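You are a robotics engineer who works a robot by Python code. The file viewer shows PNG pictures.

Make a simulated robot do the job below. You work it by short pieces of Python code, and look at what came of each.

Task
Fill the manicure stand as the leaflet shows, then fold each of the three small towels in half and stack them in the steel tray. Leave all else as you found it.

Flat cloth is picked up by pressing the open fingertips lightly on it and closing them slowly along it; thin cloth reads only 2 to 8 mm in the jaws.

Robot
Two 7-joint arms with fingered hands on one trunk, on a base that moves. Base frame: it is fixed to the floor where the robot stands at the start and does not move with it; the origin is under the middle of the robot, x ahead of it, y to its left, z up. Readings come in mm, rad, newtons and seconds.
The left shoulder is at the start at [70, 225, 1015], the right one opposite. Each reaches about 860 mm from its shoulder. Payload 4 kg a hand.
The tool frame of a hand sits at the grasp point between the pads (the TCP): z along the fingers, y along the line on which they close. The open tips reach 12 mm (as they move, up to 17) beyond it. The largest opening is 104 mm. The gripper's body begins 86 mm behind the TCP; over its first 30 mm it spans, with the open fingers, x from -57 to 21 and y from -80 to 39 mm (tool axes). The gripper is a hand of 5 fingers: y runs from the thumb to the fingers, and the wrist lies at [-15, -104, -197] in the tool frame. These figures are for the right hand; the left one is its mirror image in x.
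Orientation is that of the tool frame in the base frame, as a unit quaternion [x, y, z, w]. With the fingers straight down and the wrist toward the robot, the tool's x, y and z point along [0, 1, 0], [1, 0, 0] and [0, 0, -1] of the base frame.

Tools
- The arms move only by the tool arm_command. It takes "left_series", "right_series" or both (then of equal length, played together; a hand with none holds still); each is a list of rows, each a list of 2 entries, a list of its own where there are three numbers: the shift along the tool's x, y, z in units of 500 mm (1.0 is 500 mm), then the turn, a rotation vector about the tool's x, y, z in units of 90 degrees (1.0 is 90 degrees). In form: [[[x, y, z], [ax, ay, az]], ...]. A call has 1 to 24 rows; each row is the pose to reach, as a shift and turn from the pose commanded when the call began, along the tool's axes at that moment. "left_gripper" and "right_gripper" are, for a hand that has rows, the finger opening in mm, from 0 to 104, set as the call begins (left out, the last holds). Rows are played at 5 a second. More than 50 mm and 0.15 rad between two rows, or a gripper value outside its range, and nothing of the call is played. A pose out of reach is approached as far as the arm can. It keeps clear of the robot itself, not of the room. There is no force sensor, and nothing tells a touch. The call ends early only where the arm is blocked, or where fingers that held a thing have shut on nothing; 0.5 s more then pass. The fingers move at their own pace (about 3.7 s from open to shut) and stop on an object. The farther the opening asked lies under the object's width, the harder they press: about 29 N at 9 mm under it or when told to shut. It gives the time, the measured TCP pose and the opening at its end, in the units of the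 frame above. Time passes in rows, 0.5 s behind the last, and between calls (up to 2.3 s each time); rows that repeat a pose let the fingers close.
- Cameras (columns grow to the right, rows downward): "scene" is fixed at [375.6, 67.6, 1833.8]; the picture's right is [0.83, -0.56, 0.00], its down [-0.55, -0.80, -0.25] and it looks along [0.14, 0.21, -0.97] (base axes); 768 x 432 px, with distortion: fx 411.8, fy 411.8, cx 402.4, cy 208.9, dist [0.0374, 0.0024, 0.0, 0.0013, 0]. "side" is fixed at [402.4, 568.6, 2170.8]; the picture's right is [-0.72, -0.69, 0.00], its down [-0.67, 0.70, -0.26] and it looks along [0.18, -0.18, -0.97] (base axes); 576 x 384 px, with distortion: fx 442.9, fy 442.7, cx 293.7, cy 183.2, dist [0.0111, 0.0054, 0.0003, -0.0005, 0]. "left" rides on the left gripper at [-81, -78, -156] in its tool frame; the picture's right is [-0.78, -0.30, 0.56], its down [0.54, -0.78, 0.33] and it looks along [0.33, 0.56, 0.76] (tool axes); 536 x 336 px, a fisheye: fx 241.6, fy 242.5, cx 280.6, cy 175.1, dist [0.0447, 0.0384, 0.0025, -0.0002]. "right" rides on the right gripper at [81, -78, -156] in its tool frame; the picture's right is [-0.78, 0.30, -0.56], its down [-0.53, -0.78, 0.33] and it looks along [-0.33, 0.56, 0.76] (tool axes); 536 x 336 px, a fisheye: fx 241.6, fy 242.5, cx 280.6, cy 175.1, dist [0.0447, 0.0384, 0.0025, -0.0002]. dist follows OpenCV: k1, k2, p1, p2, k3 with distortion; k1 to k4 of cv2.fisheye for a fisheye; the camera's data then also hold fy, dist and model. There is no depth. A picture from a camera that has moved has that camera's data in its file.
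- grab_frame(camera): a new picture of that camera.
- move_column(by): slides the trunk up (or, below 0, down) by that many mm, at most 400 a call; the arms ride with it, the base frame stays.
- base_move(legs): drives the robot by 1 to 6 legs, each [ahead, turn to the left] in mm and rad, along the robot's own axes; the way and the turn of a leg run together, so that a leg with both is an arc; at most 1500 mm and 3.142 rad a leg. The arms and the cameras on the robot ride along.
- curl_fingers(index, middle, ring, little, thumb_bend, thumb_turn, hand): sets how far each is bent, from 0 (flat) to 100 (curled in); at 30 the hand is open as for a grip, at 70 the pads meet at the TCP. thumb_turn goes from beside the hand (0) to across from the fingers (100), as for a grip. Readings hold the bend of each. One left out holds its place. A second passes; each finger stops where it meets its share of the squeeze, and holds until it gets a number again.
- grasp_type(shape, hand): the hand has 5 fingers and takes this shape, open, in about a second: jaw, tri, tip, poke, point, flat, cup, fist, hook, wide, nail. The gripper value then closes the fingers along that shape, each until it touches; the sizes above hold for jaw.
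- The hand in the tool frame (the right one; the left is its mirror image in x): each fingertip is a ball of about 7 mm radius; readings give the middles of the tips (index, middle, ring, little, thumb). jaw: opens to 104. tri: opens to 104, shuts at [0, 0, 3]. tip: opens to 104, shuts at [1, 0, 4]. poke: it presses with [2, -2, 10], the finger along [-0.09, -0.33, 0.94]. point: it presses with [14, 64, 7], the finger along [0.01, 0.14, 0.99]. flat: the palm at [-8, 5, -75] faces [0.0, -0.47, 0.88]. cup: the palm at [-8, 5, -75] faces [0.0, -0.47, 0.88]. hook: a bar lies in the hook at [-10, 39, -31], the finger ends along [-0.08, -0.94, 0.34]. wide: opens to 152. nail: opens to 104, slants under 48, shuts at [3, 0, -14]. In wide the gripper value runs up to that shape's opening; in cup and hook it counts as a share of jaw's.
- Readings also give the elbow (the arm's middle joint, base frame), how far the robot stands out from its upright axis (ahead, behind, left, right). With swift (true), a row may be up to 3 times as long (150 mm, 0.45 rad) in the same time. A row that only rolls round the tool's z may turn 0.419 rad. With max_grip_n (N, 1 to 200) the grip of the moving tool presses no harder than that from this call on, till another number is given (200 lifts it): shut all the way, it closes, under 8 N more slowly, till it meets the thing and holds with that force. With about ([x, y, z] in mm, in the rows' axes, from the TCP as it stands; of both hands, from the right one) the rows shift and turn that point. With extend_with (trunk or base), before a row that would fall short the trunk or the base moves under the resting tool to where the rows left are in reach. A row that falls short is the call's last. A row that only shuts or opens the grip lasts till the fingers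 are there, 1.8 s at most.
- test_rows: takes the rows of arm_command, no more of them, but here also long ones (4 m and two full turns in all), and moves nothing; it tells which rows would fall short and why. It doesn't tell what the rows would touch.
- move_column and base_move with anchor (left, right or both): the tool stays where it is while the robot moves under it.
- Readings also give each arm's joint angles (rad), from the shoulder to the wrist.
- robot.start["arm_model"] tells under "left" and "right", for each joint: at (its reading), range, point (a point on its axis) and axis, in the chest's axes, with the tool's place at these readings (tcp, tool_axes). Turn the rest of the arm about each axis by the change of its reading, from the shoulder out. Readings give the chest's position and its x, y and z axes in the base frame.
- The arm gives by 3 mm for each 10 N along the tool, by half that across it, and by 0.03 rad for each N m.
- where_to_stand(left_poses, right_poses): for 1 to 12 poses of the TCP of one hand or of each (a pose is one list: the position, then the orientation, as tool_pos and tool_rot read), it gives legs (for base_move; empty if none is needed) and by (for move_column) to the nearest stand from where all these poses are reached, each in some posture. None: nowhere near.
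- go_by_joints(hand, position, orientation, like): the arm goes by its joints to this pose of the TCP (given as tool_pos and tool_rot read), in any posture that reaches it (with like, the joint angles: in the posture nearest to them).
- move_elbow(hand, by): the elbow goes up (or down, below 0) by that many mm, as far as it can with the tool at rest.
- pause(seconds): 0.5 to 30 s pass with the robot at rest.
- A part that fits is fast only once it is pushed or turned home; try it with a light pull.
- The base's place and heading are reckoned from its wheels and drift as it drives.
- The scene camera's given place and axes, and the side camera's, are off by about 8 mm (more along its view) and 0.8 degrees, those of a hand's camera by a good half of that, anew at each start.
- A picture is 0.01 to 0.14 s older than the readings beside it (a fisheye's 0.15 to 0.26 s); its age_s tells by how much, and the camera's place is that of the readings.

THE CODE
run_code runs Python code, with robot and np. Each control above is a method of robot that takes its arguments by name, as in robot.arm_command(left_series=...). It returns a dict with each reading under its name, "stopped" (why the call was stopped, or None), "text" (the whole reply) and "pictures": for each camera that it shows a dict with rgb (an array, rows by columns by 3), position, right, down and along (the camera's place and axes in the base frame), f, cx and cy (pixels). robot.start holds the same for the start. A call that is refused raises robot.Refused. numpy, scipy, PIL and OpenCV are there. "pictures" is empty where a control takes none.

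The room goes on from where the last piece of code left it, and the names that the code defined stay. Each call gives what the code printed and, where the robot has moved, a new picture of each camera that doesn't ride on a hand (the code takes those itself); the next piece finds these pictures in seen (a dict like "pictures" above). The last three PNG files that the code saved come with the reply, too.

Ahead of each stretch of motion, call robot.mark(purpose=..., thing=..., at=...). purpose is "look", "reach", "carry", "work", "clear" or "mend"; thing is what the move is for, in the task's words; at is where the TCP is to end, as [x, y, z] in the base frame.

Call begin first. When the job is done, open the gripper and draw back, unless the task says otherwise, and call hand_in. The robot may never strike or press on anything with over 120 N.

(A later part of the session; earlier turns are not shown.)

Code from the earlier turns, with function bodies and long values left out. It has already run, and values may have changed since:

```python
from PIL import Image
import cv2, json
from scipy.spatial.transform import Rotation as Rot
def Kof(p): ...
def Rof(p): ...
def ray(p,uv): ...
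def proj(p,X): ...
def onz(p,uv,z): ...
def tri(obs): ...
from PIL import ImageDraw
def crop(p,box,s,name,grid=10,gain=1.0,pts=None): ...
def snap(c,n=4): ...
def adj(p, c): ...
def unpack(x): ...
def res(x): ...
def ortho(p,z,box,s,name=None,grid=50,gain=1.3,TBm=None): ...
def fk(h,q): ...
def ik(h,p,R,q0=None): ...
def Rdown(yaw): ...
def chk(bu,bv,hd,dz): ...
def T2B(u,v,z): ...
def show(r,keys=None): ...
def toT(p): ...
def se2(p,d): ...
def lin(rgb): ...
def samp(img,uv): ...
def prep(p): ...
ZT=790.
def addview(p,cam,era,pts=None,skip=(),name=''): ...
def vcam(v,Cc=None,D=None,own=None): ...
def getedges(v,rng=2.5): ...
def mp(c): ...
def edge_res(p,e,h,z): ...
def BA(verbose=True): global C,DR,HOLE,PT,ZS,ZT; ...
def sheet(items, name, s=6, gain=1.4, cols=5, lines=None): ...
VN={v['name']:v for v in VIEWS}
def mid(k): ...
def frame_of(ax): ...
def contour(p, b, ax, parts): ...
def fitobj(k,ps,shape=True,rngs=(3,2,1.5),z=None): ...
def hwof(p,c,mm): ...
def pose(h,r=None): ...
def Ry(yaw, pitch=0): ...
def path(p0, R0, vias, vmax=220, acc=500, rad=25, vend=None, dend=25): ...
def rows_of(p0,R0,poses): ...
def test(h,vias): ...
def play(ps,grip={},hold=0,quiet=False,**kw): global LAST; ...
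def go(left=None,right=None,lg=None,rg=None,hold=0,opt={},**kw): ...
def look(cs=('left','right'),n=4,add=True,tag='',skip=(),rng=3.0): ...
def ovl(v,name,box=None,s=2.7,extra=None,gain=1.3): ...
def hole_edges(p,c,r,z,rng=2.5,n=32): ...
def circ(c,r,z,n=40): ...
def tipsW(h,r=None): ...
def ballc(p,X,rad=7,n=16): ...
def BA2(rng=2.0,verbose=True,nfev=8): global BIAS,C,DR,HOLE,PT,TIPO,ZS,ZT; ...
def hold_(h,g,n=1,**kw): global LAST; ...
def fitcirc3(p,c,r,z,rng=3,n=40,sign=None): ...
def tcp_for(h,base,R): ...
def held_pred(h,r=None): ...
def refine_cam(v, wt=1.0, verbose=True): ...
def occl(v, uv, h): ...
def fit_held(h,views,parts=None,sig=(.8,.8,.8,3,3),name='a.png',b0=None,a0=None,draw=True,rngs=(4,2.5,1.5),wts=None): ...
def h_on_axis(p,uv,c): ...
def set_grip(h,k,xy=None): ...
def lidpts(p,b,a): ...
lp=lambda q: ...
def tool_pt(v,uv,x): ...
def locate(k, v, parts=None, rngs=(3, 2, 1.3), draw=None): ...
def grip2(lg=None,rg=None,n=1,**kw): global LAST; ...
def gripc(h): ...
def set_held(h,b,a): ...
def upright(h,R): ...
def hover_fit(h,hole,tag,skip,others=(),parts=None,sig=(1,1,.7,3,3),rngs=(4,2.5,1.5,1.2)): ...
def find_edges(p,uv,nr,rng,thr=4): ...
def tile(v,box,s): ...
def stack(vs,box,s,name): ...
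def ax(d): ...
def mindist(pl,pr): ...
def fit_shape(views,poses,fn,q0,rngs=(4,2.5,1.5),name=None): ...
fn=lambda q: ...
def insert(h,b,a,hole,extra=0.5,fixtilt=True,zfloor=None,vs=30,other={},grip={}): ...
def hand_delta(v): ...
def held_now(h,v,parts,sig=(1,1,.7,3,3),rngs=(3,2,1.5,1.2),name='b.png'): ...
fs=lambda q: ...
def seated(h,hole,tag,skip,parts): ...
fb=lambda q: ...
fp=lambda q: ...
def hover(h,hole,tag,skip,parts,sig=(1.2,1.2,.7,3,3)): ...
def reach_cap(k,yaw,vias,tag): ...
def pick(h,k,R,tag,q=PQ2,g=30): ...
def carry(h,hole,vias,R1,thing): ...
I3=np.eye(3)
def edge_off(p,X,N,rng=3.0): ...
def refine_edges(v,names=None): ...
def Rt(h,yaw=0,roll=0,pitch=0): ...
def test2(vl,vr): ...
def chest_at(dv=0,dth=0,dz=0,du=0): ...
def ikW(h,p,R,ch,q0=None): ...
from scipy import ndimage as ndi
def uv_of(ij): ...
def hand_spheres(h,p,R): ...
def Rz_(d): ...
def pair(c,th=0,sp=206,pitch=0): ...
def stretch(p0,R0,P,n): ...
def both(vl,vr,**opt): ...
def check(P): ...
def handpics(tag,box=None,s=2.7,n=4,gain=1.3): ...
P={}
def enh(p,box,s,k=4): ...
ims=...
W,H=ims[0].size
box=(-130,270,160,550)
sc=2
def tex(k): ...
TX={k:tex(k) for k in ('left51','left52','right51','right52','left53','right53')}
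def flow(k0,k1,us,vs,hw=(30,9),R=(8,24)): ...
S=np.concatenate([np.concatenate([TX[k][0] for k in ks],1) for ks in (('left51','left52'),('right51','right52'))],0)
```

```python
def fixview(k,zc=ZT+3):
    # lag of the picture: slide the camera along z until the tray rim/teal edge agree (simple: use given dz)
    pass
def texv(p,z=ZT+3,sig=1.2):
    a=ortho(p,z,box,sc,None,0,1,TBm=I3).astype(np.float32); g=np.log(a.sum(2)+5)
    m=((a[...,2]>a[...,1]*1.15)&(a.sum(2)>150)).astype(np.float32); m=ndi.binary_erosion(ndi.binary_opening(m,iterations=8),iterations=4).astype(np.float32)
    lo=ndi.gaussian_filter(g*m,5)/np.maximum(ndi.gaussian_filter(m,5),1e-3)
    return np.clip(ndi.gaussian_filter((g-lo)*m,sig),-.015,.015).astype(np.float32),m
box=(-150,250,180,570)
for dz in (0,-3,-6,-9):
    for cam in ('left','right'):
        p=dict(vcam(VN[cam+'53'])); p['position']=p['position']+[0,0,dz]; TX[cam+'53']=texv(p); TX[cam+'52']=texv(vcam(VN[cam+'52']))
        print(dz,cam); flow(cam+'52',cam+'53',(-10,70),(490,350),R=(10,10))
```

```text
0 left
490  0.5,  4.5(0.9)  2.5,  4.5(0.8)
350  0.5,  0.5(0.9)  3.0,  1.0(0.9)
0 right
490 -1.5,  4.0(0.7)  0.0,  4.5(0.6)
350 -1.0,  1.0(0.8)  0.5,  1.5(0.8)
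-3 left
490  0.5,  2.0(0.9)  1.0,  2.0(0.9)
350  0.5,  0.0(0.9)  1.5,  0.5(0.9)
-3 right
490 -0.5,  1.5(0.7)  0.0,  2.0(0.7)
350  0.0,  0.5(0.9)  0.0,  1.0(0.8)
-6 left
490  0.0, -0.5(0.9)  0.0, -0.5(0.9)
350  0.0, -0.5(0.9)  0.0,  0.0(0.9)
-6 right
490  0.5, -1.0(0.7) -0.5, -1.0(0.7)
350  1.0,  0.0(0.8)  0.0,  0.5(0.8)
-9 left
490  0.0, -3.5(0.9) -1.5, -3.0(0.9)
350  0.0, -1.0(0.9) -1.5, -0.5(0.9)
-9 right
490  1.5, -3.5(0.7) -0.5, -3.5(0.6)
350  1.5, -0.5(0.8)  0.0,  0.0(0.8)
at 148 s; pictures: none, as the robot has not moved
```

```python
PV={}
for cam in ('left','right'):
    p=dict(vcam(VN[cam+'53'])); p['position']=p['position']+[0,0,-5.3]; PV[cam]=p; TX[cam+'53']=texv(p); TX[cam+'51']=texv(vcam(VN[cam+'51']))
ims=[]
for cam in ('left','right'):
    A,mA=TX[cam+'51']; B,mB=TX[cam+'53']
    im=ortho(PV[cam],ZT+3,box,4,None,50,1.2,TBm=I3); d=ImageDraw.Draw(im)
    for v in range(300,531,10):
        for u in range(-105,141,10):
            j=int((u-box[0])*sc); i=int((box[3]-v)*sc); w=11*sc; ru,rv=9*sc,26*sc
            if i-w-rv<0 or i+w+rv>A.shape[0] or j-w-ru<0 or j+w+ru>A.shape[1] or mA[i-w:i+w,j-w:j+w].mean()<.65: continue
            c=cv2.matchTemplate(B[i-w-rv:i+w+rv,j-w-ru:j+w+ru],A[i-w:i+w,j-w:j+w],cv2.TM_CCOEFF_NORMED); y,x=np.unravel_index(c.argmax(),c.shape)
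            if c.max()>.62:
                X,Y=(u-box[0])*4,(box[3]-v)*4; d.line([X,Y,X+(x-ru)*2,Y+(y-rv)*2],fill='yellow'); d.ellipse([X-2,Y-2,X+2,Y+2],fill='white')
    for h,(u,v) in (('l',(-84,410.6)),('r',(121.6,403.4))):
        pp,RR=pose(h=='l' and 'left' or 'right',VN['left51']['r'])
        for t in ((9,29.3),(-9,29.3),(0,-30)):
            q=pp+RR@[*t,4]; X,Y=(q[0]-box[0])*4,(box[3]-q[1])*4; d.ellipse([X-12,Y-12,X+12,Y+12],outline='red')
    im.save('/tmp/a.png' if cam=='left' else '/tmp/b.png')
```

```text
at 148 s; pictures: a.png, b.png
```

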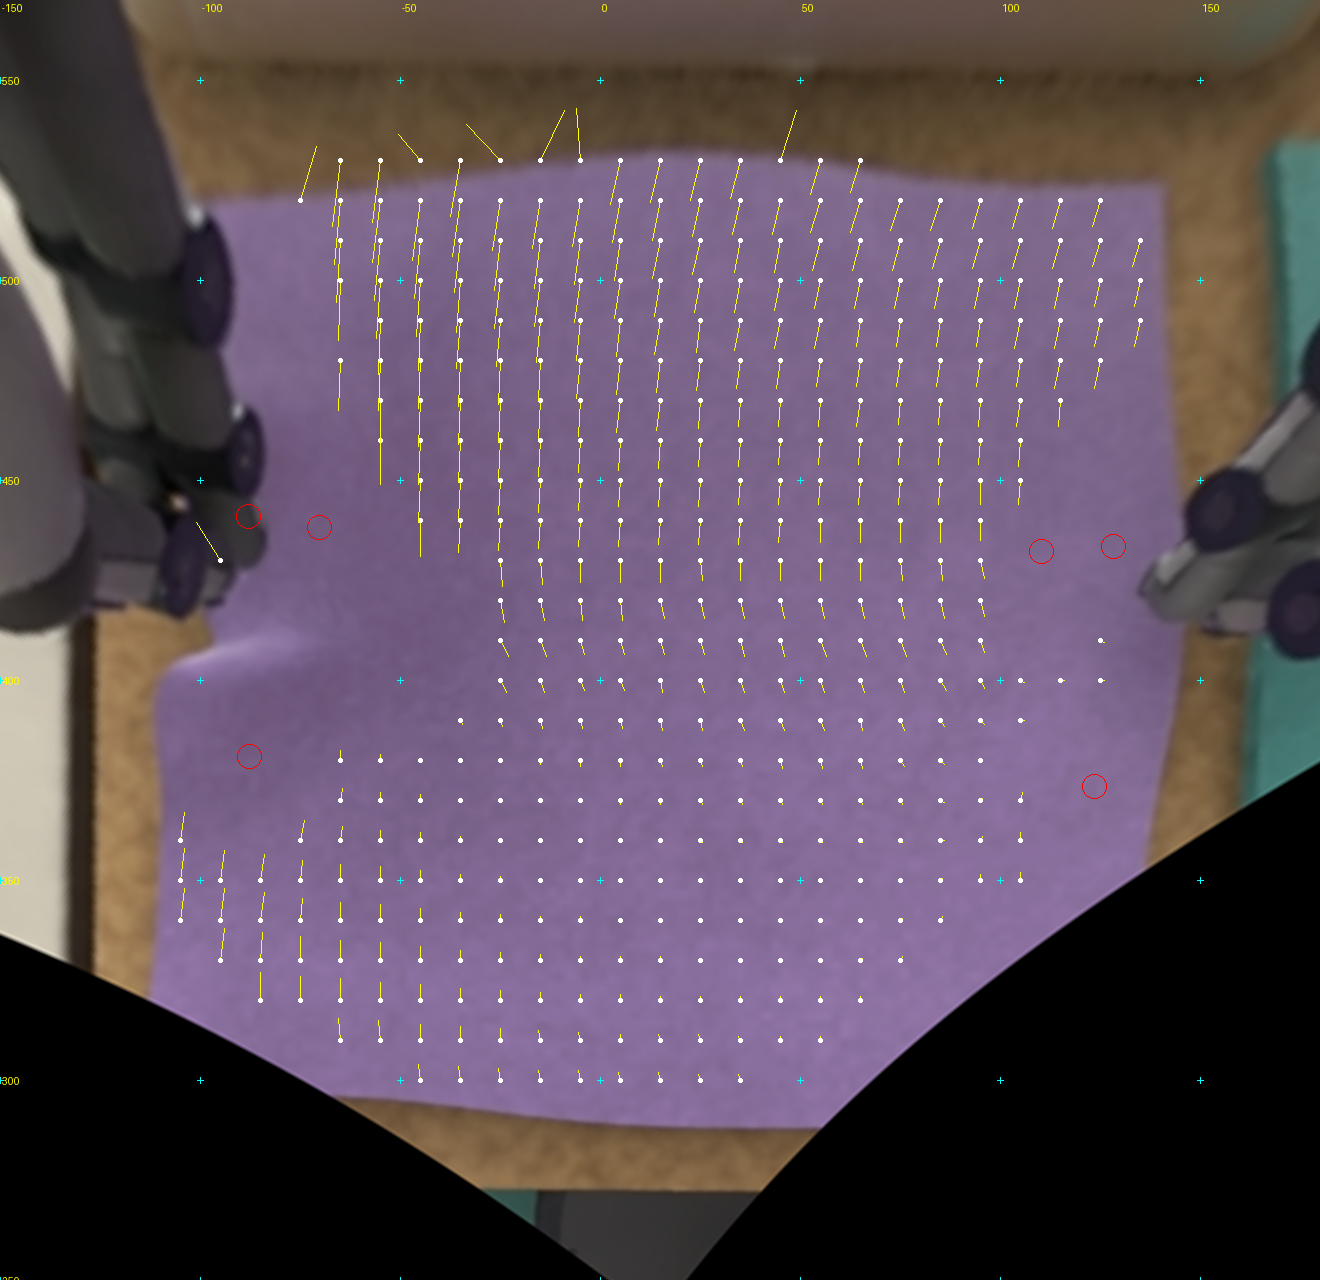

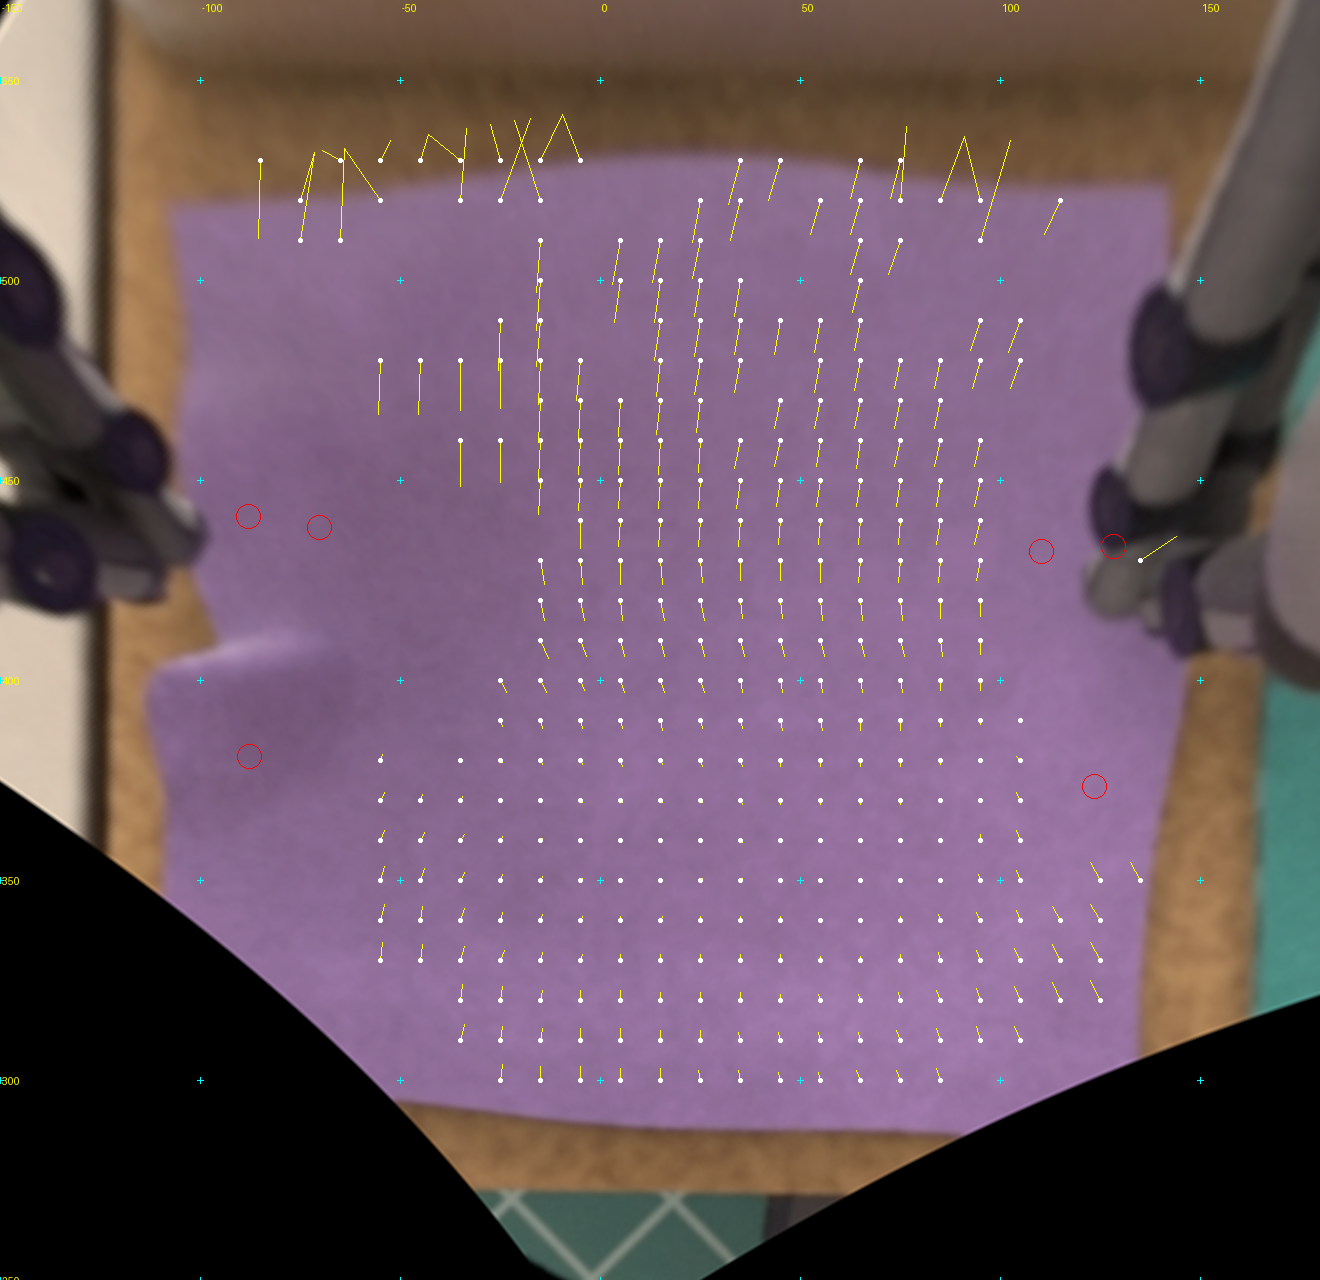

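```python
YAW,ROLL=8,0
G=pair((16.5,403.5,793.3),-1.3,203,pitch=0.7)
robot.mark(purpose='mend',thing='purple towel',at=T2B(*G['right'][0]))
P={}
for h in G:
    p0,R0=pose(h); n=18; t=np.arange(1,n+1)/n; s=np.minimum(1,t/.7); s=s*s*(3-2*s)
    zz=np.interp(t,[0,.8,.95,1],[p0[2],808,796,793.3])
    P[h]=[(np.r_[p0[:2]+(G[h][0][:2]-p0[:2])*si,z],Rot.from_rotvec(Rot.from_matrix(G[h][1]@R0.T).as_rotvec()*si).as_matrix()@R0) for si,z in zip(s,zz)]
print(mindist(P['left'],P['right']))
r=play(P,{'left':90,'right':90})
L=handpics('54')
```

```text
[30 30 29 28 27 26 25 24 23 22 21 21 21 21 21 21 21 21]
rows 18 t 152.4 stopped None chest [ 272.6   86.6 1304.8]
left [-85.1 406.  794.9] err [-0.1  0.2  1.6] rot err deg [0.22, 0.11, 0.28] w 91.1 tips [[-8.1, 51.5, 4.6], [8.6, 51.6, 4.0], [0.3, -53.7, 2.9]] q [0.66, 1.37, -1.82, 1.98, -0.47, -0.56, 1.87]
right [118.2 401.1 794.9] err [ 0.2 -0.1  1.6] rot err deg [0.02, 0.05, -0.02] w 90.2 tips [[8.7, 52.2, 3.8], [-8.6, 52.1, 4.0], [0.8, -52.9, 3.1]] q [0.39, -0.06, -1.54, 1.52, -0.26, -1.51, 1.45]
["left joints allow a turn about the tool's z of: [5.061, -2.443]", "right joints allow a turn about the tool's z of: [0.175, -1.571]"]
at 152 s; pictures: scene, side, a.png, b.png
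```

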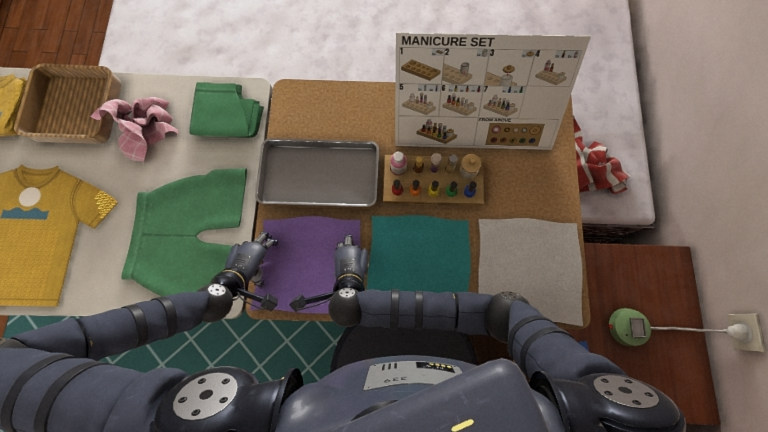

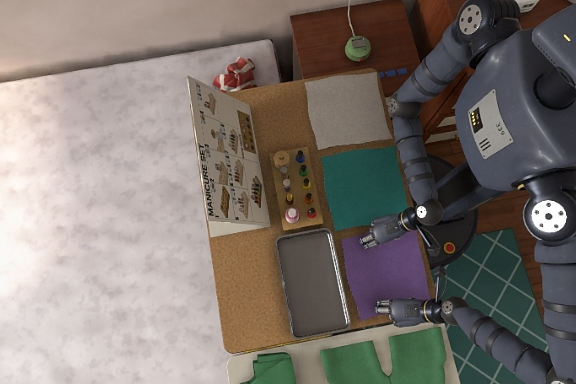

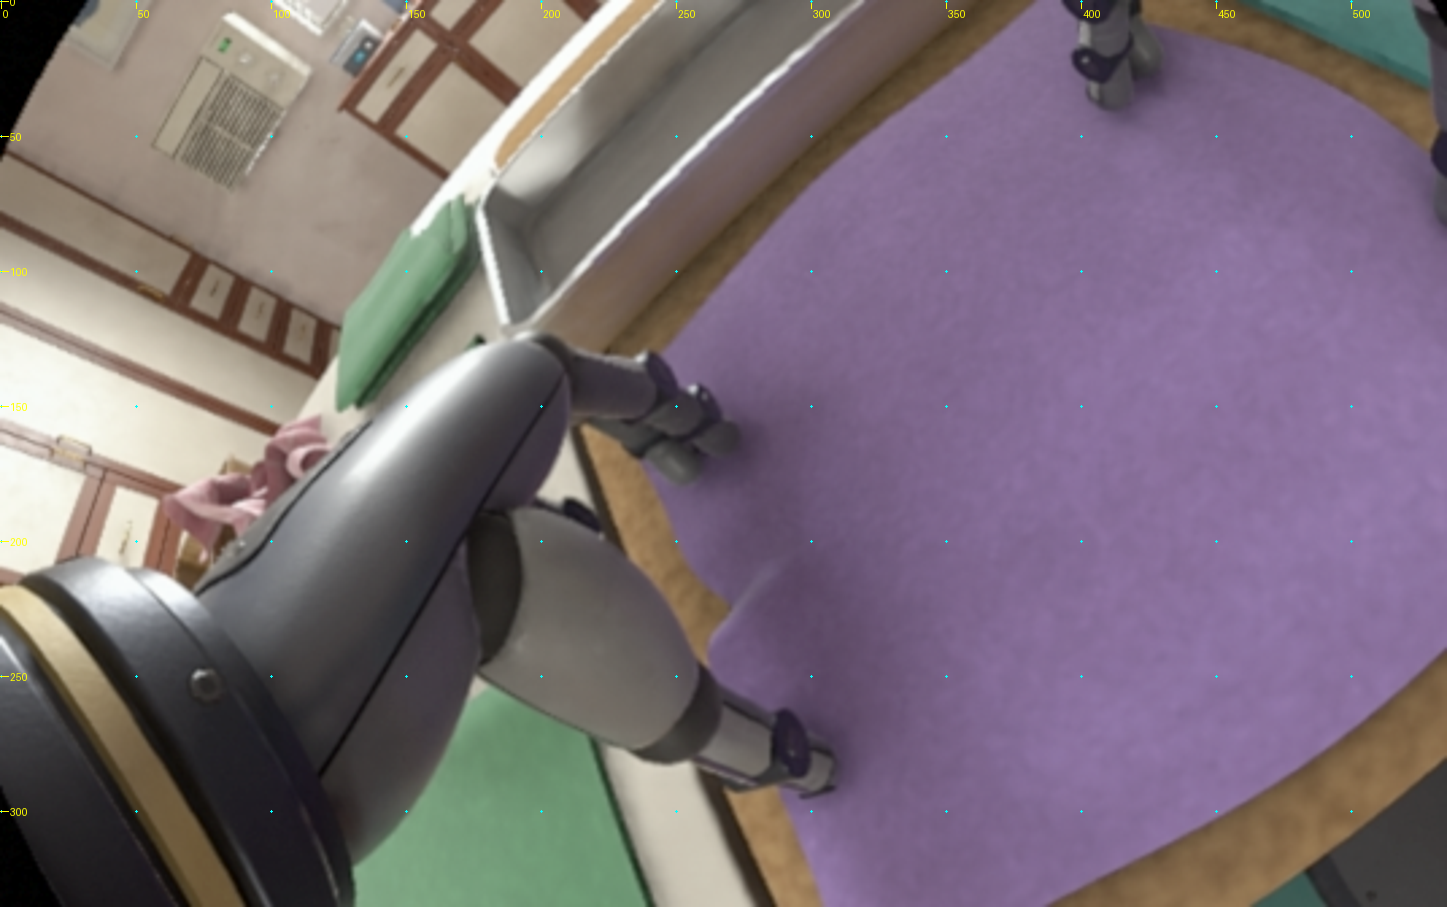

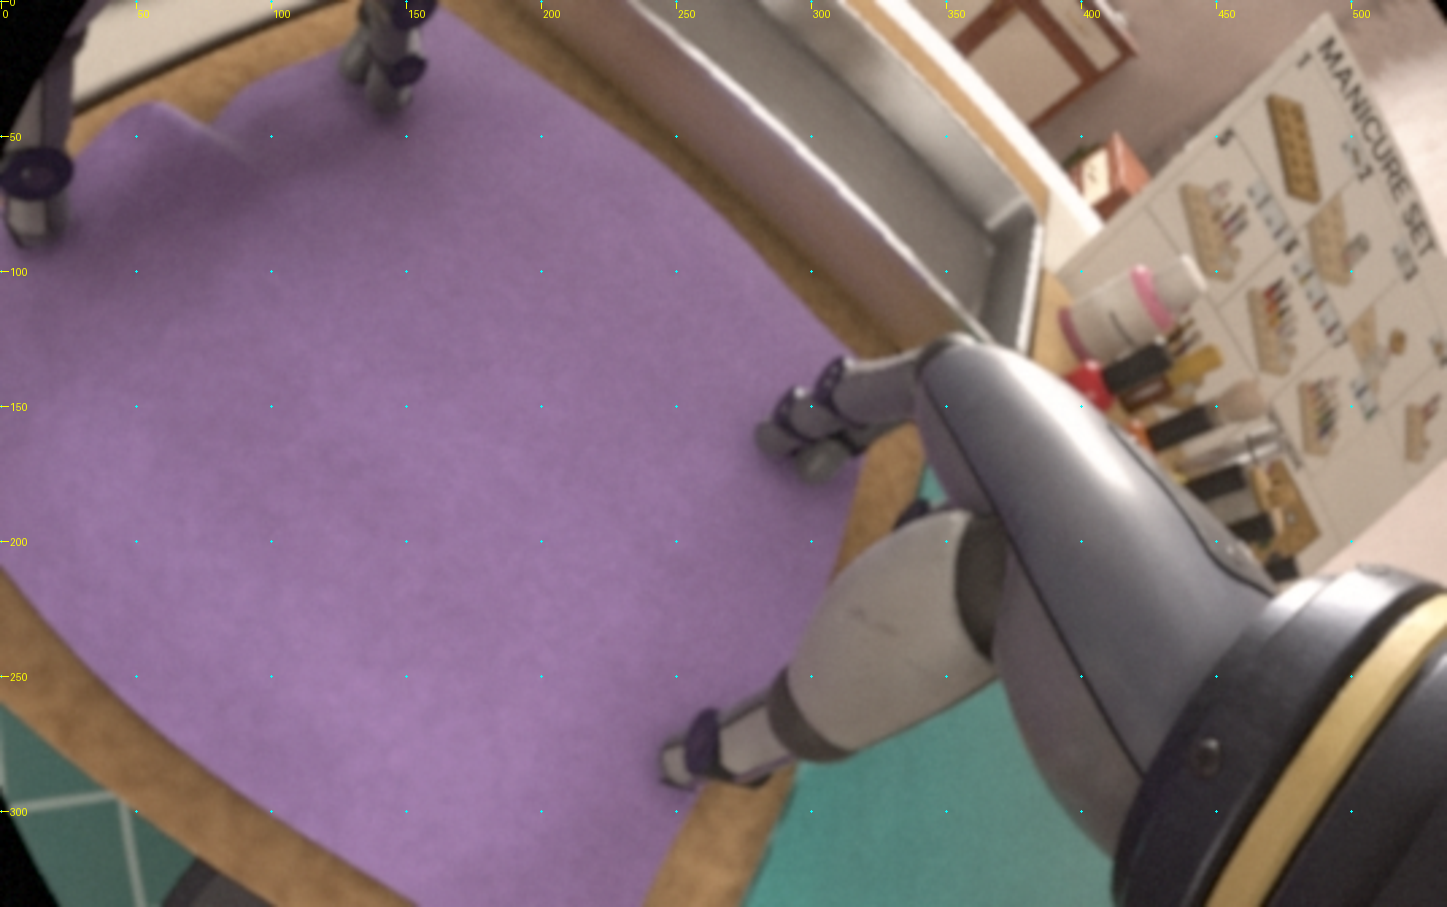

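```python
robot.mark(purpose='work',thing='purple towel',at=T2B(*G['right'][0]))
r=grip2(lg=28,rg=28,n=10,max_grip_n=7.9)
L=handpics('55',n=8)
```

```text
grip t 156.1 None left [-84.1 407.9 795.9] w 18.0 tips [[-8.0, 9.2, 4.4], [8.9, 17.4, 5.5], [-1.0, -20.4, 2.6]]
grip t 156.1 None right [117.3 401.8 795.3] w 19.8 tips [[8.5, 12.0, 5.1], [-9.4, 11.7, 2.9], [1.0, -22.3, 2.8]]
at 156 s; pictures: scene, side, a.png, b.png
```

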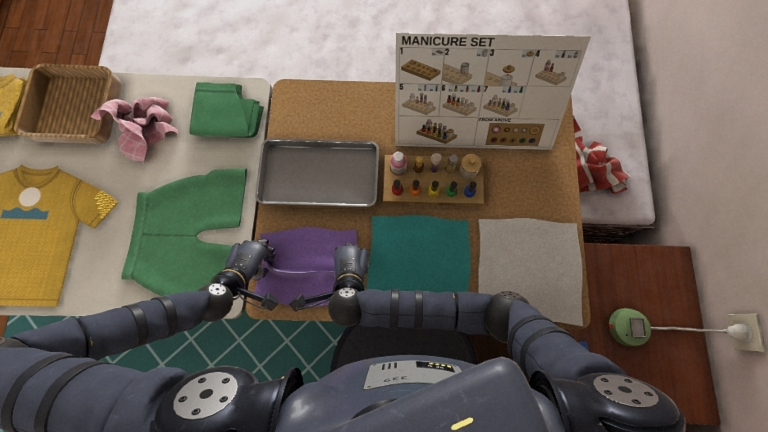

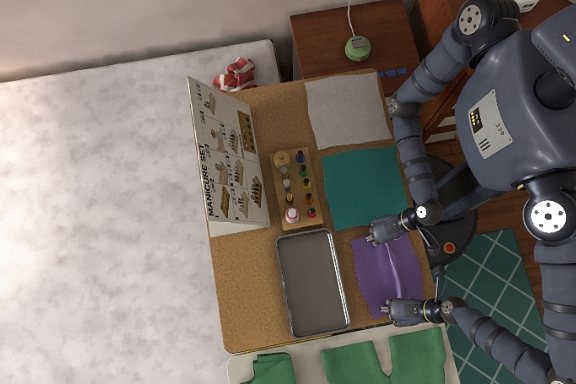

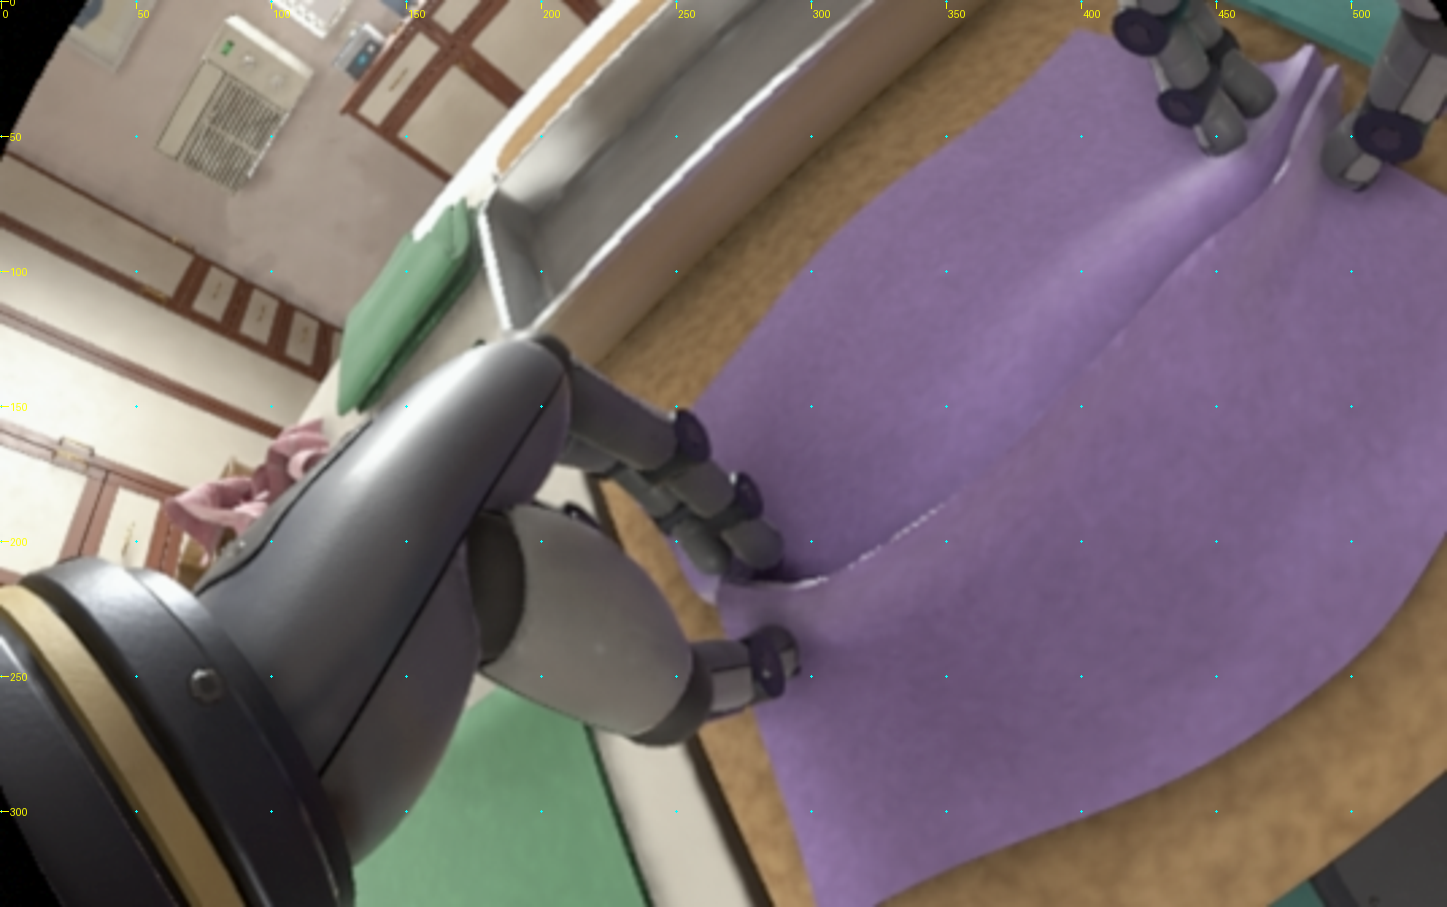

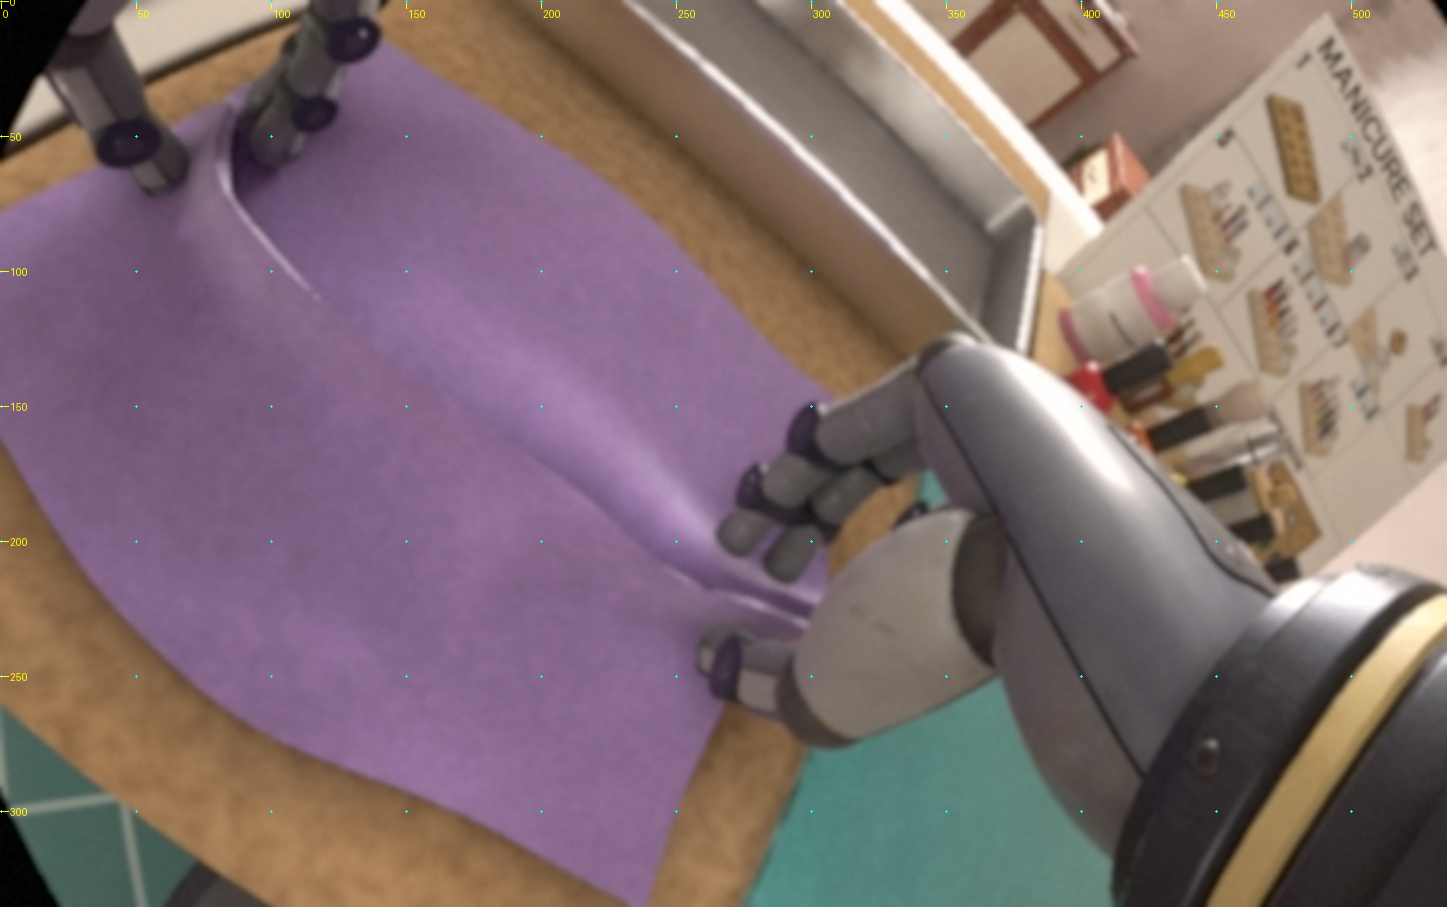

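```python
r=grip2(lg=0,rg=0,n=2,max_grip_n=7.9)
L2=look(['scene','side'],n=6,add=False,tag='56'); L=handpics('56',n=8)
box=(-150,250,190,570)
ims=[ortho(vcam(VN[k]),ZT+3,box,2.2,None,50,1.2,TBm=I3) for k in ('scene56','side56','left56','right56')]
W,H=ims[0].size; S=Image.new('RGB',(2*W,2*H))
for i,im in enumerate(ims): S.paste(im,((i%2)*W,(i//2)*H))
S.save('/tmp/c.png')
```

```text
grip t 157.2 None left [-84.1 406.7 795.2] w 13.0 tips [[-7.5, 6.5, 4.4], [9.1, 11.5, 3.2], [-1.6, -14.7, 2.2]]
grip t 157.2 None right [116.8 401.4 795.4] w 11.8 tips [[7.9, 8.5, 3.3], [-9.3, 8.1, 2.7], [0.2, -17.6, 2.2]]
at 157 s; pictures: scene, side, a.png, b.png, c.png
```

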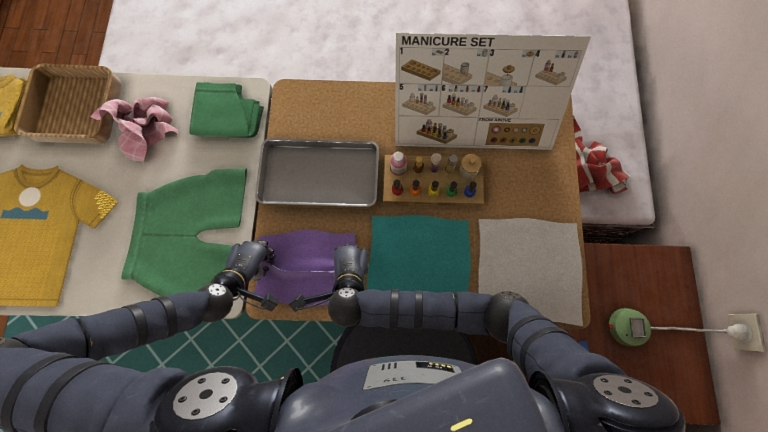

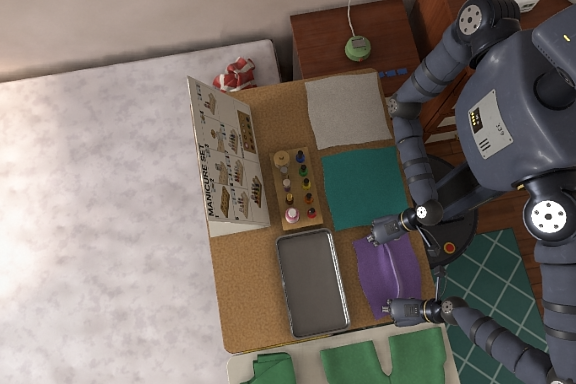

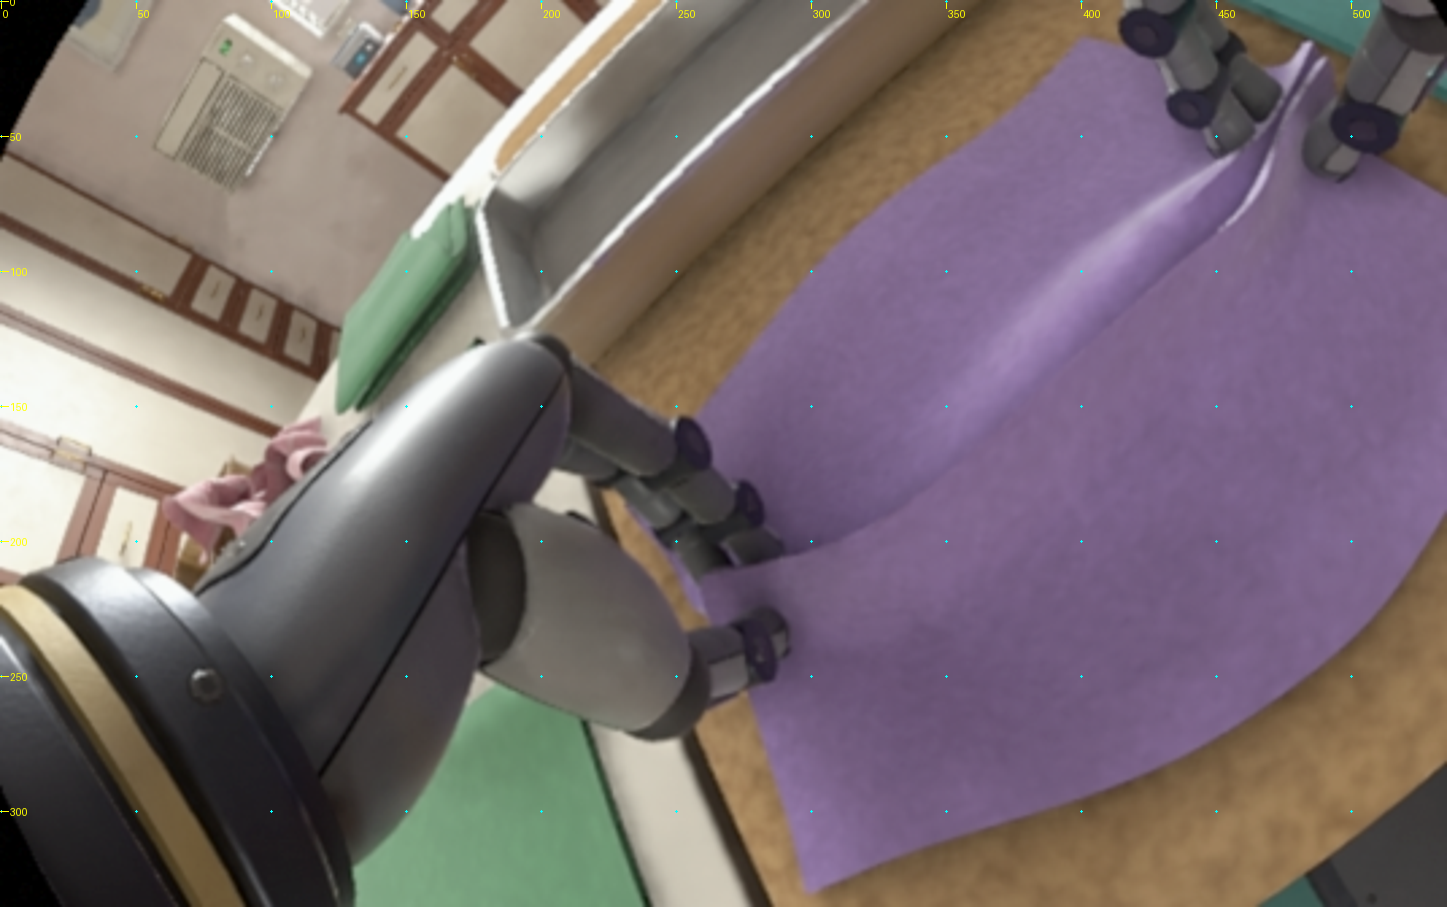

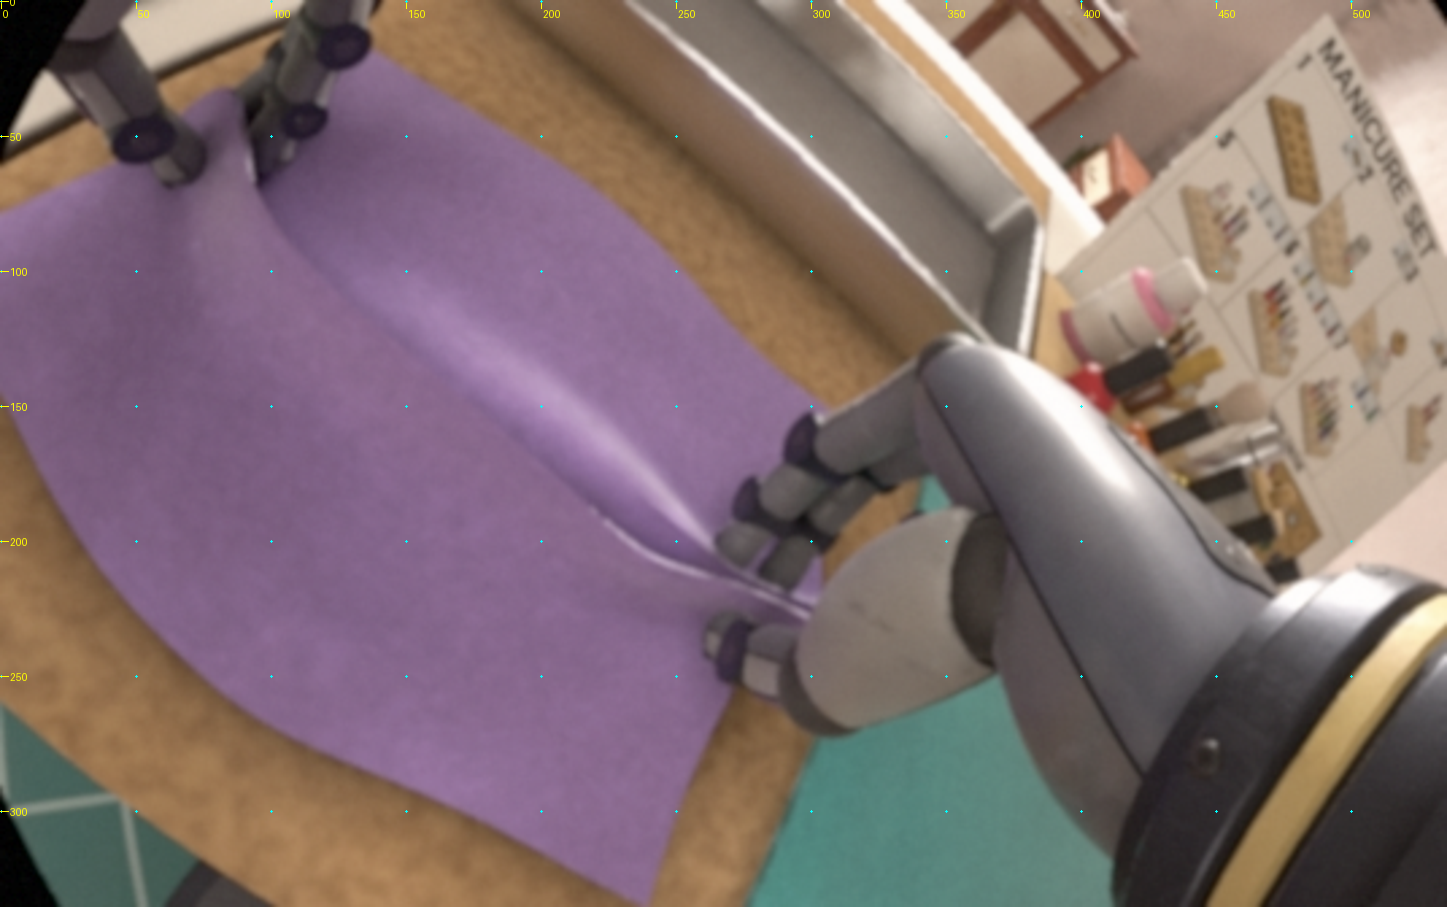

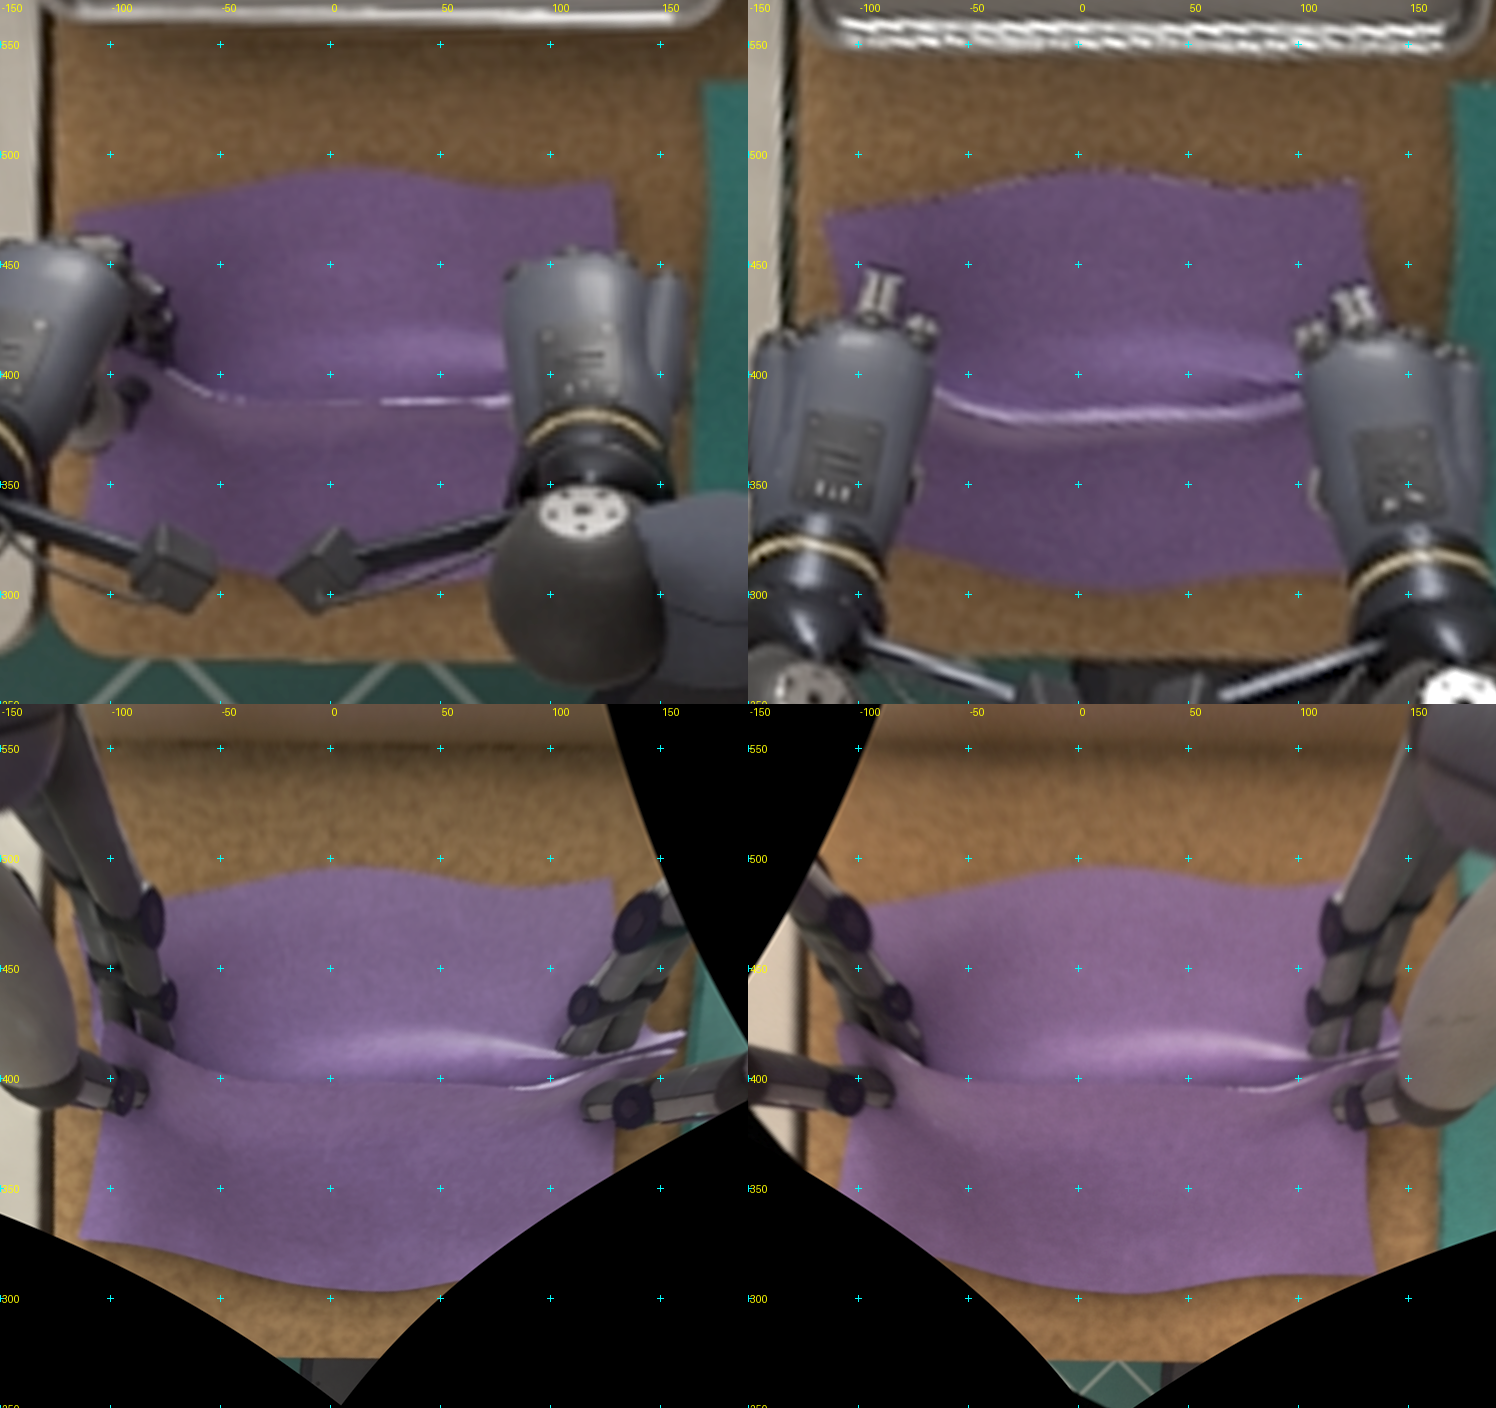

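```python
def carry_path(c0,vias,th0,th1,sp,pit0=0.7,pit1=0.7,**opt):
    C=path(np.array(c0,float),np.eye(3),[(np.array(v[:3],float),np.eye(3),*(v[3:])) for v in vias],**opt)
    d=np.r_[0,np.cumsum(np.linalg.norm(np.diff([c0]+[c[0] for c in C],axis=0),axis=1))][1:]; s=d/d[-1]
    Q=[pair(c[0],th0+(th1-th0)*si,sp,pit0+(pit1-pit0)*si) for c,si in zip(C,s)]
    return {h:[q[h] for q in Q] for h in ('left','right')}
robot.mark(purpose='work',thing='purple towel',at=T2B(118,450,925))
P0={h:[(pose(h)[0]+[0,0,z],pose(h)[1]) for z in (1,2,2.5,2.5,3,4)] for h in ('left','right')}
P1=carry_path((16.5,404,799),[(16.5,404,885,40),(18,450,925)],-1.3,-1,202,vmax=110,acc=200)
P={h:P0[h]+P1[h] for h in P0}
check(P)
r=play(P,{'left':0,'right':0},max_grip_n=11)
L=handpics('57',n=6)
```

```text
n 15 gap [19, 19, 19, 19, 19, 19, 20, 20, 20, 20, 20, 20, 20, 20, 20]
left max step 21.3 0.008
right max step 21.3 0.004
['every row is in reach']
rows 15 t 160.6 stopped None chest [ 271.4   87.1 1304.1]
left [-83.  451.5 921.9] err [-0.  -0.2 -3.1] rot err deg [-0.45, -0.05, -0.17] w 2.2 tips [[-9.8, 3.0, 3.5], [8.0, 5.7, 4.4], [-0.8, -13.0, 1.6]] q [0.89, 1.6, -1.66, 2.25, 0.31, -0.57, 1.2]
right [119.1 448.1 922.6] err [ 0.2 -0.2 -2.4] rot err deg [-0.08, 0.01, -0.32] w 3.1 tips [[8.2, 4.9, 3.9], [-8.2, 5.2, 3.9], [-0.1, -16.3, 2.8]] q [0.7, -0.08, -1.5, 1.77, 0.05, -1.78, 1.42]
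["left joints allow a turn about the tool's z of: [0.175, -2.094]", "right joints allow a turn about the tool's z of: [0.349, -3.142]"]
at 161 s; pictures: scene, side, a.png, b.png
```

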